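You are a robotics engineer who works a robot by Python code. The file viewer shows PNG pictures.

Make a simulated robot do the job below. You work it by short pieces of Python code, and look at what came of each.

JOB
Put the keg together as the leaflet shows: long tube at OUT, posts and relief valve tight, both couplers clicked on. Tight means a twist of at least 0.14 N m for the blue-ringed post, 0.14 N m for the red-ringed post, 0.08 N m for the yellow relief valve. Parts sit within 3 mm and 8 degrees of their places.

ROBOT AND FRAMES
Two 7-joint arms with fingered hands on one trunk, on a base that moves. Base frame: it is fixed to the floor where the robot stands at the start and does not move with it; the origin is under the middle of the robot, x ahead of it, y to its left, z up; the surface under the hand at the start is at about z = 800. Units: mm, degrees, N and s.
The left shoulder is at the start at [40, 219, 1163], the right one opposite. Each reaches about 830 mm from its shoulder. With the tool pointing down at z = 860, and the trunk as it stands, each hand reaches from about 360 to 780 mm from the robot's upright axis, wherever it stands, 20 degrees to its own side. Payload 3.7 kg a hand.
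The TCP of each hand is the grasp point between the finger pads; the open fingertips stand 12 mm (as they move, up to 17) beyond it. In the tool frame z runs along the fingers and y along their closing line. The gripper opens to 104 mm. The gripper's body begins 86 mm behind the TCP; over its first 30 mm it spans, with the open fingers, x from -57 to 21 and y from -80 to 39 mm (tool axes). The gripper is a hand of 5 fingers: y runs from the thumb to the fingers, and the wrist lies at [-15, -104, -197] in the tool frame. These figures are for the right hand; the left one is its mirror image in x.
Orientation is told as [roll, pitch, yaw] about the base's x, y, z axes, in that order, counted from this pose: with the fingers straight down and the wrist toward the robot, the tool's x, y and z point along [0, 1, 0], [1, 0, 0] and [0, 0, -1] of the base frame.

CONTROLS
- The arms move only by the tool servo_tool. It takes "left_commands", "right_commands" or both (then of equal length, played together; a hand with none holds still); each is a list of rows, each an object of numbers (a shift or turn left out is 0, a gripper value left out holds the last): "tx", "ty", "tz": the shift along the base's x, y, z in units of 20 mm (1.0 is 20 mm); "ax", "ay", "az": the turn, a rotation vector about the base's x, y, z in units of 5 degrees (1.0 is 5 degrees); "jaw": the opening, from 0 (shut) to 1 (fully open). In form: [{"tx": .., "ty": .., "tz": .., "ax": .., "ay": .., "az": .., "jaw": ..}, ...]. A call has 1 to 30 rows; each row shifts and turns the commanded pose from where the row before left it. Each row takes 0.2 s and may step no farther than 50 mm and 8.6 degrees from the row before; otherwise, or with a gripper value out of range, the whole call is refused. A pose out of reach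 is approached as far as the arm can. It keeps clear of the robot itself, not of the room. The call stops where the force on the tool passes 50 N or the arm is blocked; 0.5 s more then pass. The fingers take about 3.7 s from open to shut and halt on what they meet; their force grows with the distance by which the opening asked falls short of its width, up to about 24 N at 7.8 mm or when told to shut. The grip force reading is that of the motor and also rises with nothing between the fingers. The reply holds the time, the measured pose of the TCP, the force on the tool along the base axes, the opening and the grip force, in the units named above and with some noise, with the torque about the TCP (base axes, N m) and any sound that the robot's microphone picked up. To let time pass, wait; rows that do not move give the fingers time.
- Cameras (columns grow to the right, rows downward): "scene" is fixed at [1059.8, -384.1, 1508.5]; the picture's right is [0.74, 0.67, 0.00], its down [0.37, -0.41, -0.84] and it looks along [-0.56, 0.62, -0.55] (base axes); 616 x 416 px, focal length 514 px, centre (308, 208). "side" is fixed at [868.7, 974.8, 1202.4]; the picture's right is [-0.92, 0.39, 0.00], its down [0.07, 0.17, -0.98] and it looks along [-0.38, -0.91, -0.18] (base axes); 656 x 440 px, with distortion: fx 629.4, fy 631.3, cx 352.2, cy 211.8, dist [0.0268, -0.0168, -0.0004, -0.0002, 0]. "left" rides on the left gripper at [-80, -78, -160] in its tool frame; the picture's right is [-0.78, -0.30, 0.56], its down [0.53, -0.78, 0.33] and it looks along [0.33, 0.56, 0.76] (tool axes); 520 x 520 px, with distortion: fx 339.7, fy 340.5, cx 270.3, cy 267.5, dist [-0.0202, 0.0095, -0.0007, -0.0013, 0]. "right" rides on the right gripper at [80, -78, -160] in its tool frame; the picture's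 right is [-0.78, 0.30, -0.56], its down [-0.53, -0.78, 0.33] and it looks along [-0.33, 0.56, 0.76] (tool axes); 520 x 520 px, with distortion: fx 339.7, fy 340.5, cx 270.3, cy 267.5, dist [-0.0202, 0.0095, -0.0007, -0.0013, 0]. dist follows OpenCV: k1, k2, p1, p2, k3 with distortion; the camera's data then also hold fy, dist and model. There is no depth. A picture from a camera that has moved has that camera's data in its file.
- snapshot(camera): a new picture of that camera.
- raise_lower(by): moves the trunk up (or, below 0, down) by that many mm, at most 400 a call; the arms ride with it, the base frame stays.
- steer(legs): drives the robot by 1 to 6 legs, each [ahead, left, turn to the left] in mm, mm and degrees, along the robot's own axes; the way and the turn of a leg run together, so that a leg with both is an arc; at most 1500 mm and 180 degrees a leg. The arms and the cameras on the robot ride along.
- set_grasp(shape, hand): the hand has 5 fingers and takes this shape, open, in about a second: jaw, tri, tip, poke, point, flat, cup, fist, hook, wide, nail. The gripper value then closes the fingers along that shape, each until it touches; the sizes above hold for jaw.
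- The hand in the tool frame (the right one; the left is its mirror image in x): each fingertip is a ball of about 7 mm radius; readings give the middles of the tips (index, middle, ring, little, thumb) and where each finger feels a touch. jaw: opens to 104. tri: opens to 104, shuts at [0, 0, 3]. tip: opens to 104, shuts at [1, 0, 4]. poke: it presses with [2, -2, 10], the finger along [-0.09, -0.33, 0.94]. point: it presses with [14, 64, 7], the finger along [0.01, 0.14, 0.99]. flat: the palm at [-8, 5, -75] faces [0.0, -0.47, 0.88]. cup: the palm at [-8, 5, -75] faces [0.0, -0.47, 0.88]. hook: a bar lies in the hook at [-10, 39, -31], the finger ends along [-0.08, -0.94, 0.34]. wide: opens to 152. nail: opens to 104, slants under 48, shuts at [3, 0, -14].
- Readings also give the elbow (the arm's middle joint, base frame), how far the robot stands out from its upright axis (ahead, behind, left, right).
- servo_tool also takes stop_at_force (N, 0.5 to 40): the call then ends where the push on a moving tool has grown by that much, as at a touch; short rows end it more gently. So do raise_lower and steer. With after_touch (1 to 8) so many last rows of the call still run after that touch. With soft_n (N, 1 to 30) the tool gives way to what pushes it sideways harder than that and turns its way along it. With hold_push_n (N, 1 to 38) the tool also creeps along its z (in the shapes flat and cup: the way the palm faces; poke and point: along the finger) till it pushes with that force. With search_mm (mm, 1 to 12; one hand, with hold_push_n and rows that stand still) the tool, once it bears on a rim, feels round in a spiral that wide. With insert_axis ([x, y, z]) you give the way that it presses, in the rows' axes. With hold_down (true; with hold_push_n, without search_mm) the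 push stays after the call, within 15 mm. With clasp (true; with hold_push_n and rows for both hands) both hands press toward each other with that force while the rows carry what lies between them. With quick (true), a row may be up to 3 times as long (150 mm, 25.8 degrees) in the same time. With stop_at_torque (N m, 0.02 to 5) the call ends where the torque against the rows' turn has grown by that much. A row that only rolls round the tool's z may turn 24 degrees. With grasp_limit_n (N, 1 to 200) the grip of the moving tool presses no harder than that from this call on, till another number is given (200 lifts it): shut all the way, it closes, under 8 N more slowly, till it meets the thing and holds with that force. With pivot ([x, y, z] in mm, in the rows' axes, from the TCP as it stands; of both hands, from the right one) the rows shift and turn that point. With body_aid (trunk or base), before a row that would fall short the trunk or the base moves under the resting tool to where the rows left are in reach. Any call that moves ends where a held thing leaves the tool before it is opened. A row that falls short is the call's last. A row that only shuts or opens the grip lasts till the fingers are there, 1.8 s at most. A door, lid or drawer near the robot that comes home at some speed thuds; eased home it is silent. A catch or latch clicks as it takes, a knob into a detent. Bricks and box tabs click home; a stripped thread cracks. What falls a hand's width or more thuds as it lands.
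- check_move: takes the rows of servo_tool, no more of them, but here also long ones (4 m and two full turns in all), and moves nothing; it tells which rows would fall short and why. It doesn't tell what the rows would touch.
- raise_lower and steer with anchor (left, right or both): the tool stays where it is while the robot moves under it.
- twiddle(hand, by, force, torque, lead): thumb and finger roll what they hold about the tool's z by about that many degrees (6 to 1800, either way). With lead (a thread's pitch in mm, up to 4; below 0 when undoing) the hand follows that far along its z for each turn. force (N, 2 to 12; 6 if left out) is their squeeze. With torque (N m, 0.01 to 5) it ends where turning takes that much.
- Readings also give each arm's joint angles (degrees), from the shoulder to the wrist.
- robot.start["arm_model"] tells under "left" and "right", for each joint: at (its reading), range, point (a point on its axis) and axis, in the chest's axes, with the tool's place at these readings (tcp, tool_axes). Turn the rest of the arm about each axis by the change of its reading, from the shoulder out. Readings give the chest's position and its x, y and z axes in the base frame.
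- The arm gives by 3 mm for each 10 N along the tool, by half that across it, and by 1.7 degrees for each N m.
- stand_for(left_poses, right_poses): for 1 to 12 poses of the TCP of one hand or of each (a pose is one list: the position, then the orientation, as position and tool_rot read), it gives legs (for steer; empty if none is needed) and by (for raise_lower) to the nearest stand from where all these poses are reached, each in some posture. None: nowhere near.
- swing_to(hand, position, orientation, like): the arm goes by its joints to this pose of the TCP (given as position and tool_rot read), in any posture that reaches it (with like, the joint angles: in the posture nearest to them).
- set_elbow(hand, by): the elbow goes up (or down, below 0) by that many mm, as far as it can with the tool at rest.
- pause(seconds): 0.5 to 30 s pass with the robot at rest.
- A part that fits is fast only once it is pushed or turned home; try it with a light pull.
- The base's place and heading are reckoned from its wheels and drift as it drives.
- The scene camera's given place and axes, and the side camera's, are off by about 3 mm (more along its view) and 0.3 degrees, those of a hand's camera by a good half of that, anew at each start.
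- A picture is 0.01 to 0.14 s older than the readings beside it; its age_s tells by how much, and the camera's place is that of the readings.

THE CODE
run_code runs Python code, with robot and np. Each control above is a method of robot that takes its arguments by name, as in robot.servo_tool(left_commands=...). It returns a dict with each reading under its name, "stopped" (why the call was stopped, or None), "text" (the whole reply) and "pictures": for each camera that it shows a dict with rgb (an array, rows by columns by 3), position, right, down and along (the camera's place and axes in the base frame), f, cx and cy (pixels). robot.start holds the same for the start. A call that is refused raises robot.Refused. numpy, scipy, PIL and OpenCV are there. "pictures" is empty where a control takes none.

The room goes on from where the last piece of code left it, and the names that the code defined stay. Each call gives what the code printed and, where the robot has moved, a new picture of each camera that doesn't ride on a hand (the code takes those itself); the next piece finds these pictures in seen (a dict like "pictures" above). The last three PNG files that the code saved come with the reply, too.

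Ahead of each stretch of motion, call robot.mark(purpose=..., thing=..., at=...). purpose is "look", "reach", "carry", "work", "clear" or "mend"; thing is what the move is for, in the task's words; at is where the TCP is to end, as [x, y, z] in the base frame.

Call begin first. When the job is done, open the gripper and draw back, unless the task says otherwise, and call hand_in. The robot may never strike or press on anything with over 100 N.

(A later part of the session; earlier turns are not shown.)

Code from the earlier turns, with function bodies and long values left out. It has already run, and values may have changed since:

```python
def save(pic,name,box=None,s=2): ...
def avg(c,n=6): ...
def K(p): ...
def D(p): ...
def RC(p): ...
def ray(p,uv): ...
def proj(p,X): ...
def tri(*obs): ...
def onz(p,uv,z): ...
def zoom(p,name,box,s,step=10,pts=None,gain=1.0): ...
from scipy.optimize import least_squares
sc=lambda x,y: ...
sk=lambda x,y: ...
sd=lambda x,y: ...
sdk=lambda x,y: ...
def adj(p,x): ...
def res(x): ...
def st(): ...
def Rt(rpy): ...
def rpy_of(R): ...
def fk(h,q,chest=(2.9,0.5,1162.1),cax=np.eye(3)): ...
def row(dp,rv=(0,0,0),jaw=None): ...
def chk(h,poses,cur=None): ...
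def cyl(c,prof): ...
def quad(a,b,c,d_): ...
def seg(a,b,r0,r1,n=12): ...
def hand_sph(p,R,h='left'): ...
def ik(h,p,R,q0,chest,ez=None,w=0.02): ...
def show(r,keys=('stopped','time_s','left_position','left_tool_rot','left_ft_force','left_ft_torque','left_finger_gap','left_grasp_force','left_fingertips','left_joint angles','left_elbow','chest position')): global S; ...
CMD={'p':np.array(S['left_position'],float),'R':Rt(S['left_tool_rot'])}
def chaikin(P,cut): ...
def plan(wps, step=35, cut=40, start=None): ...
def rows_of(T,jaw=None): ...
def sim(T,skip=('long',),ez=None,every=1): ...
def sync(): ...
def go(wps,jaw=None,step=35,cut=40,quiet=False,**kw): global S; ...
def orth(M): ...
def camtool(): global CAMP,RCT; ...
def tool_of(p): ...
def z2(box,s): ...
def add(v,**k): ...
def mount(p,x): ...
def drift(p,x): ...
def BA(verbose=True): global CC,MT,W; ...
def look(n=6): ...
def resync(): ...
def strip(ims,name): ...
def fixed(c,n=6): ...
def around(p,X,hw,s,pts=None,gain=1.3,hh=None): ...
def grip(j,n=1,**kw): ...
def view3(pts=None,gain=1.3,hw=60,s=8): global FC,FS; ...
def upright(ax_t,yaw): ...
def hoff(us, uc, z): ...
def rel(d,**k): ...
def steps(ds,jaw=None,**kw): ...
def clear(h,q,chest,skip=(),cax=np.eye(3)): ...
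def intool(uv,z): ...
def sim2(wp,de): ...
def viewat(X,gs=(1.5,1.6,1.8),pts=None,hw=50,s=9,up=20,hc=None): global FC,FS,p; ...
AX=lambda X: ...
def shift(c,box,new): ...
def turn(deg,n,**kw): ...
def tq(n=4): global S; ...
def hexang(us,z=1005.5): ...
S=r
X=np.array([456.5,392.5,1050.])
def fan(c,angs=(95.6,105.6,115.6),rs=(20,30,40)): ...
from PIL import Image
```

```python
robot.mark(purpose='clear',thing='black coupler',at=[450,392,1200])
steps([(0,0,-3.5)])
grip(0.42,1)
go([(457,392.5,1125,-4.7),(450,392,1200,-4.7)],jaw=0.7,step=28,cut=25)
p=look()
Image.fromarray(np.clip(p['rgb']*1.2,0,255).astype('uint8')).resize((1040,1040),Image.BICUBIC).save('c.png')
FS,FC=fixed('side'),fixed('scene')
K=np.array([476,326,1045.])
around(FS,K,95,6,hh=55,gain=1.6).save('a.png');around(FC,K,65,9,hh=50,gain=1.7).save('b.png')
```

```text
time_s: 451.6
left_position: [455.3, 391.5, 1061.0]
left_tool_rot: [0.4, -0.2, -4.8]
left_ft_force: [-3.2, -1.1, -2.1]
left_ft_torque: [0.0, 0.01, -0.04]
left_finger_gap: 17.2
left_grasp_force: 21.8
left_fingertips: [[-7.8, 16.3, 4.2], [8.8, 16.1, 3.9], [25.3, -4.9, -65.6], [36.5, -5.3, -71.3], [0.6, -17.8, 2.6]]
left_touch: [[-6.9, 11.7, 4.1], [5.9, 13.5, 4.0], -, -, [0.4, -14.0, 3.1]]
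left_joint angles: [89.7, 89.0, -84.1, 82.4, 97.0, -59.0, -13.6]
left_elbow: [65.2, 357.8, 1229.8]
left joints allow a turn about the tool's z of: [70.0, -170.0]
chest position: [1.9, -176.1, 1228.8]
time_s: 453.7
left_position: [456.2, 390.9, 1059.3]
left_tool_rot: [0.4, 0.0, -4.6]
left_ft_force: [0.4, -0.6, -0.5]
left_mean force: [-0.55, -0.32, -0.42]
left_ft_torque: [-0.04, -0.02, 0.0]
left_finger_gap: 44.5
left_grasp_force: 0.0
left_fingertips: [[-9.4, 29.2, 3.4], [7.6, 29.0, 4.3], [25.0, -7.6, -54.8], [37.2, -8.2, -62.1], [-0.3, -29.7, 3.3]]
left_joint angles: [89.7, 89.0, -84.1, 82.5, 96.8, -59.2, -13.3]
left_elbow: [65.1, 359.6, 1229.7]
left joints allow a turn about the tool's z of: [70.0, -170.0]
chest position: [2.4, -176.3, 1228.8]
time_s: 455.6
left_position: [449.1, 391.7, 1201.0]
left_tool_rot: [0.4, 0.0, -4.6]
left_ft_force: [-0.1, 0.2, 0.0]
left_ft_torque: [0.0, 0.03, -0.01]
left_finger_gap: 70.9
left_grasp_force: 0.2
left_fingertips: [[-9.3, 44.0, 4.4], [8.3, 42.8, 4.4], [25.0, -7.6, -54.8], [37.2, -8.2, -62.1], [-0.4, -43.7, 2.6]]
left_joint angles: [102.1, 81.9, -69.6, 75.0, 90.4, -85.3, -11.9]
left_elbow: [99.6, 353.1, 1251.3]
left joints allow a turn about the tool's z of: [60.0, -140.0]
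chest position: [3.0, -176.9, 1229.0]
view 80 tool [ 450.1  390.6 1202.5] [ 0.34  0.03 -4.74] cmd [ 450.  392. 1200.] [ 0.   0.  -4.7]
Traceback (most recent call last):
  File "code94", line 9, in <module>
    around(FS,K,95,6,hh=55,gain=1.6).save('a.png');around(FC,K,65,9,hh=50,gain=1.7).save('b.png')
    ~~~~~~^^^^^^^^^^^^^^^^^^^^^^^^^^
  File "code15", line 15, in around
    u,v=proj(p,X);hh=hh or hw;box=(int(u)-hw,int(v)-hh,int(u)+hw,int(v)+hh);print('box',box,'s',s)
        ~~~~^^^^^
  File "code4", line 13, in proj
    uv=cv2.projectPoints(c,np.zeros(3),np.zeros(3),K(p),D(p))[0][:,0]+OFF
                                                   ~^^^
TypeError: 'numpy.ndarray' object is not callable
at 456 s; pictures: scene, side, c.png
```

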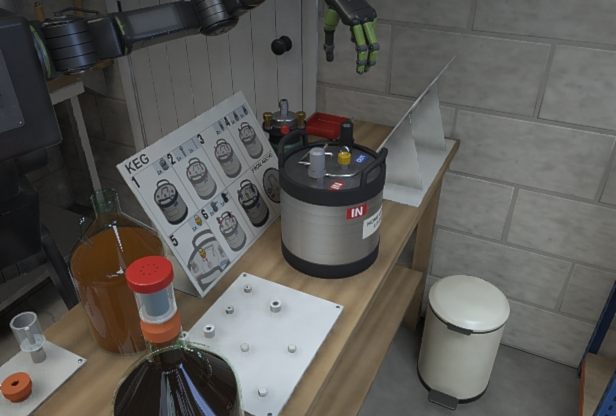

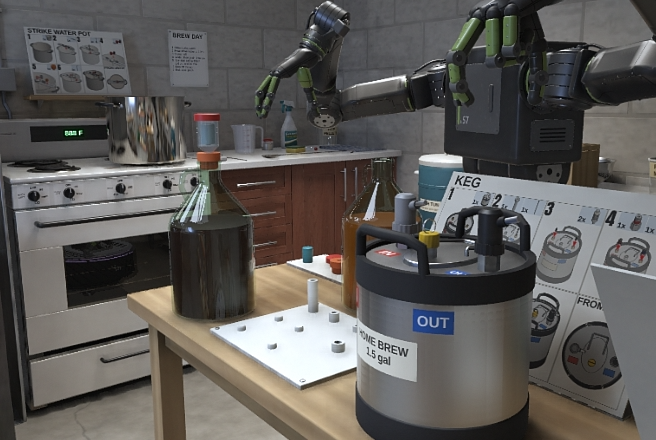

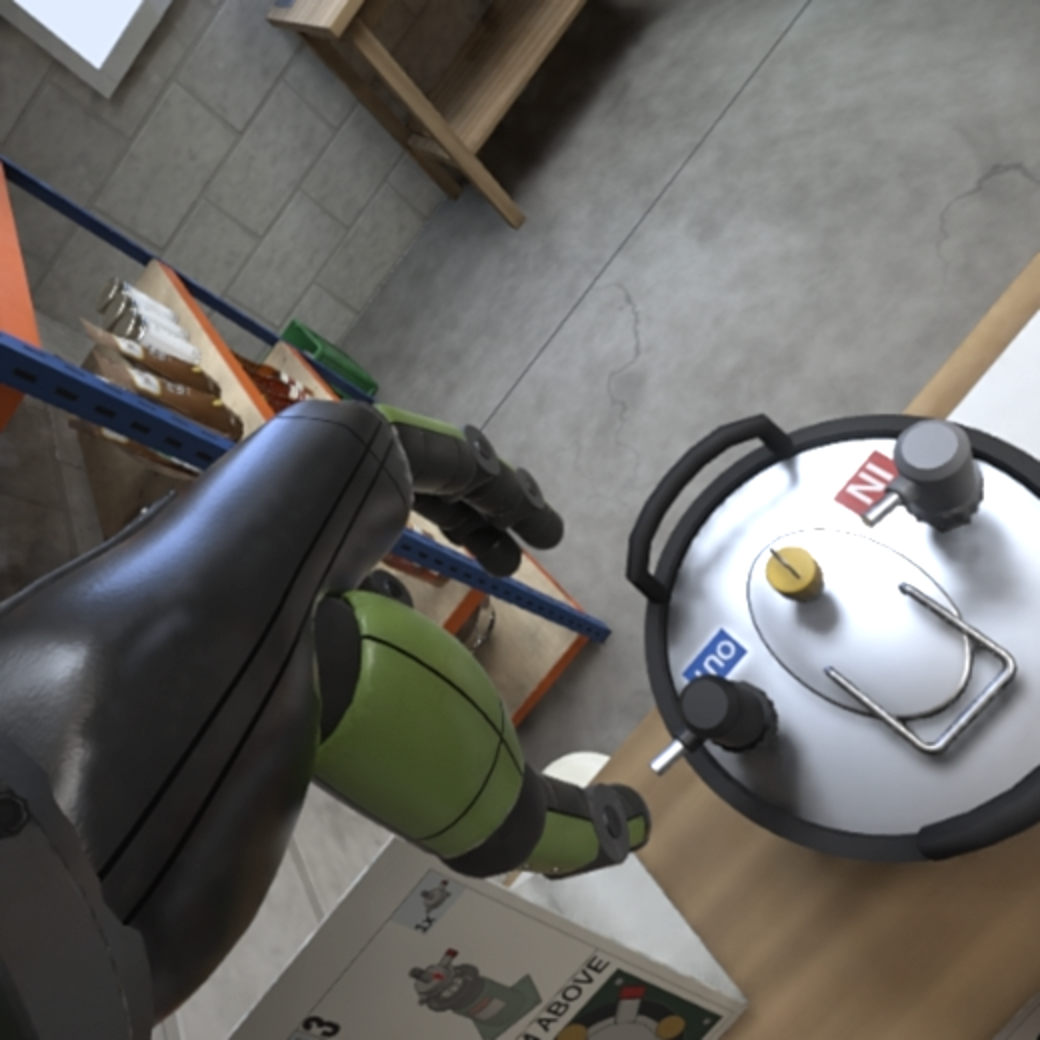

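```python
KC=np.array([476,326,1045.])
def K(p): return np.array([[p['f'],0,p['cx']],[0,p.get('fy',p['f']),p['cy']],[0,0,1.]])
around(FS,KC,95,6,hh=55,gain=1.6).save('a.png');around(FC,KC,65,9,hh=50,gain=1.7).save('b.png')
gt=onz(p,(931/2,445/2),1075);gb=onz(p,(868/2,521/2),1070)
bt=onz(p,(705/2,703/2),1076);bb=onz(p,(655/2,768/2),1071)
ang=lambda a,b:np.degrees(np.arctan2(*(b-a)[[1,0]]))
print(gt,gb,bt,bb);print('IN->OUT',ang(gt,bt),'grey',ang(gt,gb),'black',ang(bt,bb))
st=robot.start['pictures']
im=Image.new('RGB',(1272,880))
im.paste(Image.fromarray(np.asarray(st['scene']['rgb']).astype('uint8')),(0,0));im.paste(Image.fromarray(np.asarray(st['side']['rgb']).astype('uint8')),(616,0))
im.paste(Image.fromarray(np.asarray(FC['rgb']).astype('uint8')),(0,440));im.paste(Image.fromarray(np.asarray(FS['rgb']).astype('uint8')),(616,440))
im.save('c.png')
```

```text
box (349, 172, 539, 282) s 6
box (267, 99, 397, 199) s 9
[ 495.8  256.5 1075. ] [ 486.4  293.8 1070. ] [ 457.7  392.9 1076. ] [ 447.2  428.7 1071. ]
IN->OUT 105.60640445876166 grey 104.14462123182146 black 106.34620667151137
at 456 s; pictures: a.png, b.png, c.png
```

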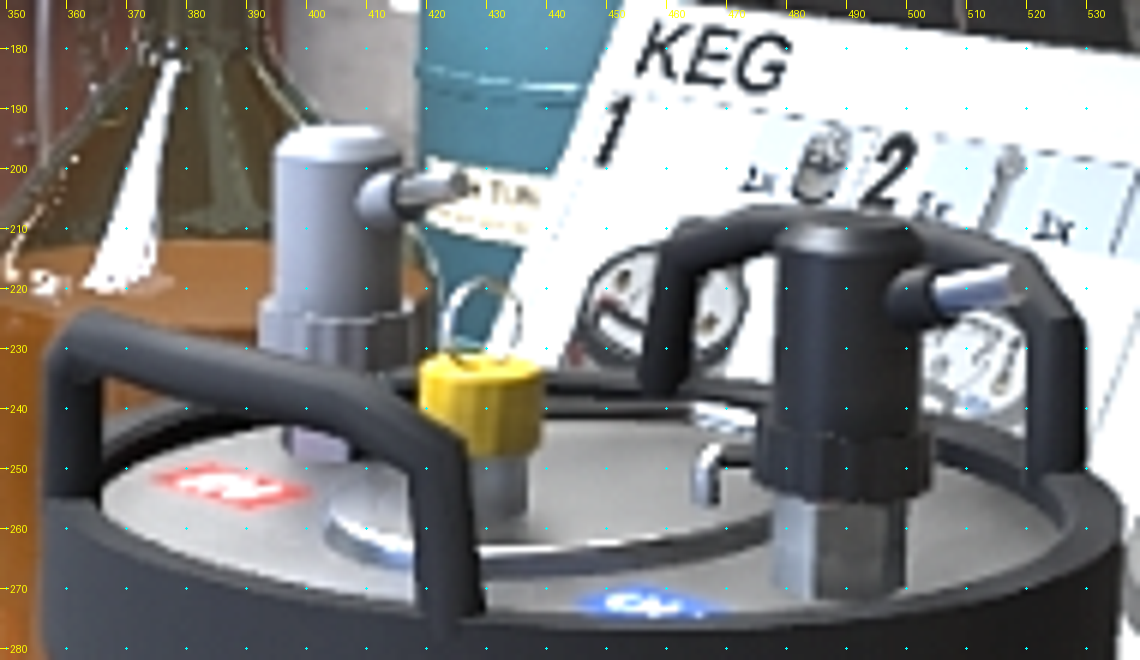

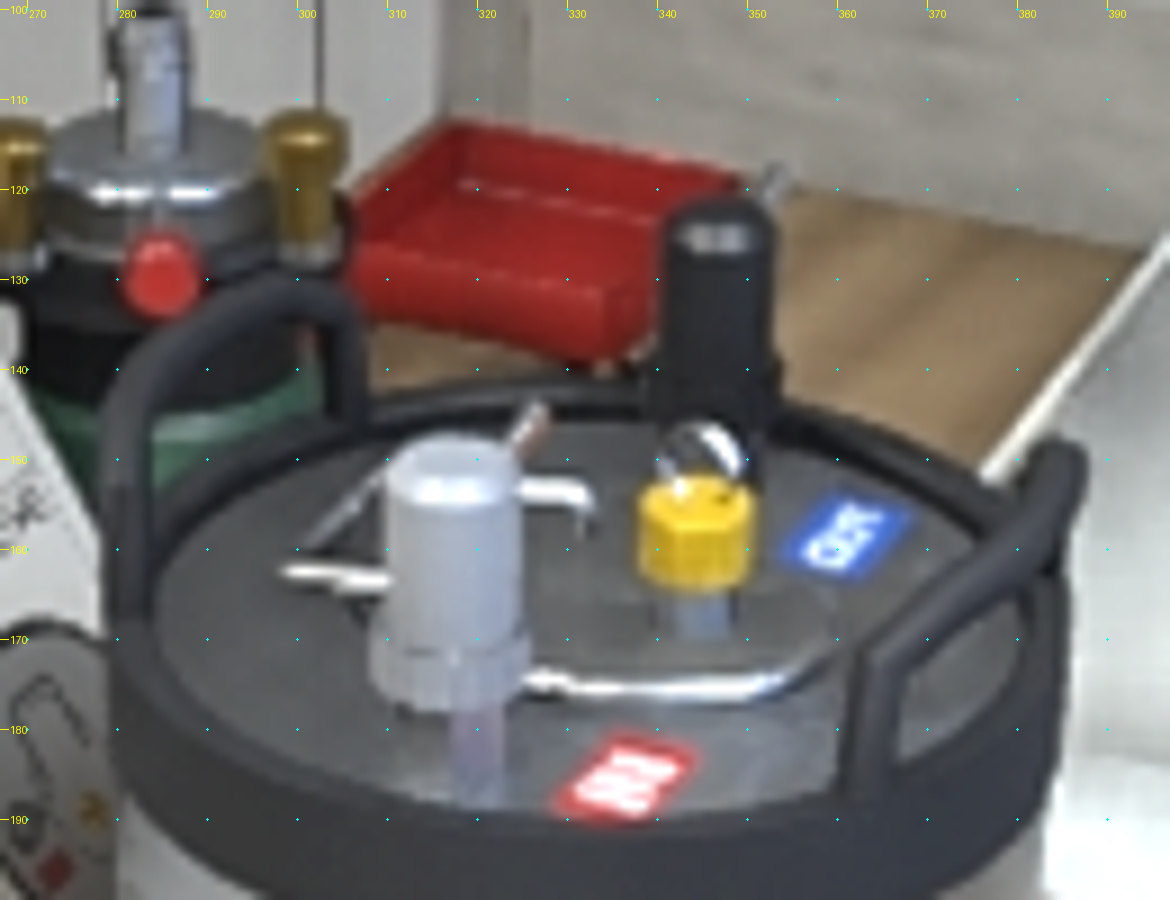

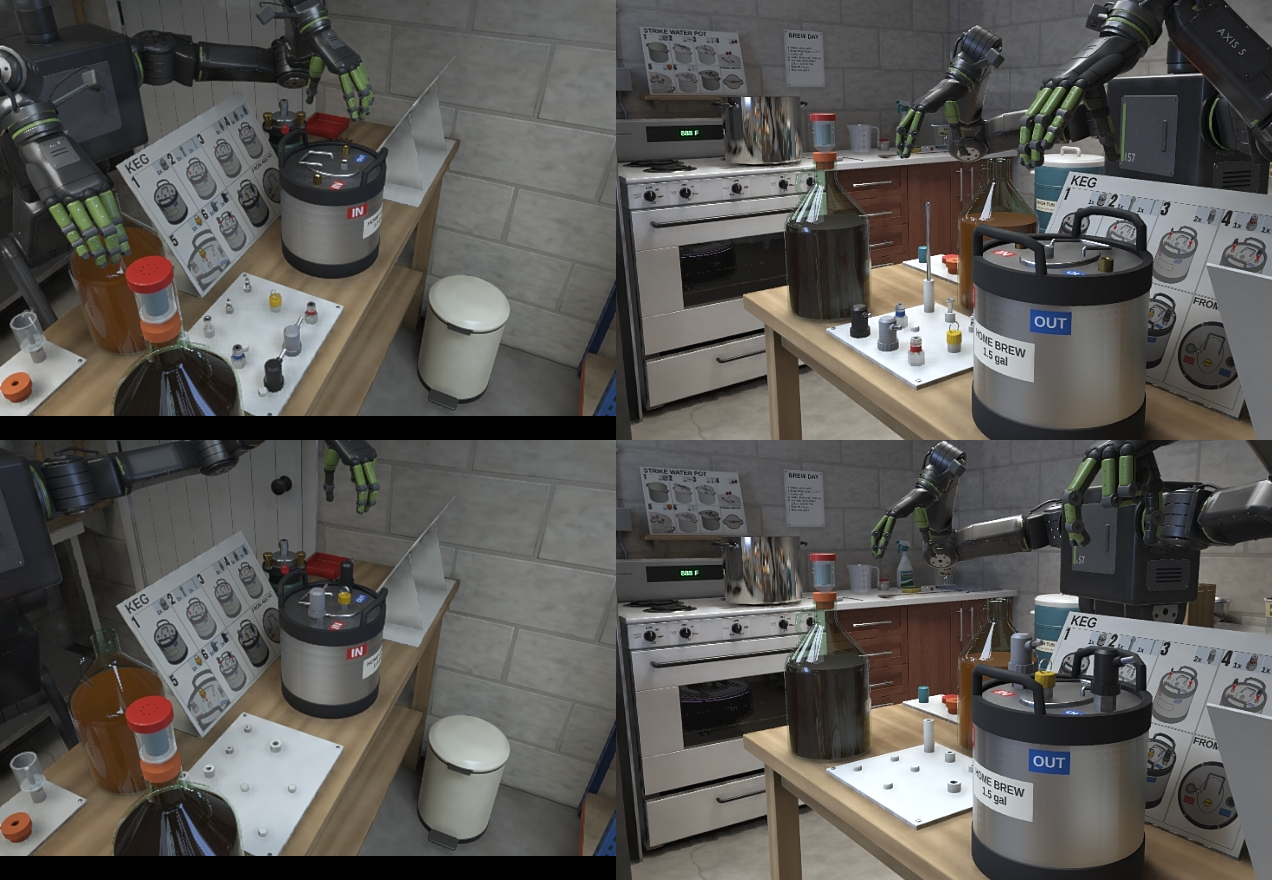

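```python
def zat(xy,v): return least_squares(lambda z:[proj(CC['side'],[xy[0],xy[1],z[0]])[1]-v],[1050.]).x[0]
print('tops',zat((494.3,256.7),193.7),zat((456,392.7),208.6))
print(S['left_position'],S['left_finger_gap'],S['right_position'],S['right_finger_gap'])
```

```text
tops 1077.7080080176925 1077.791837477421
[449.1, 391.7, 1201.0] 70.9 [466.6, -339.3, 1164.3] 103.7
at 456 s; pictures: none, as the robot has not moved
```

Request:
hand_in()

```text
Handed in.
```

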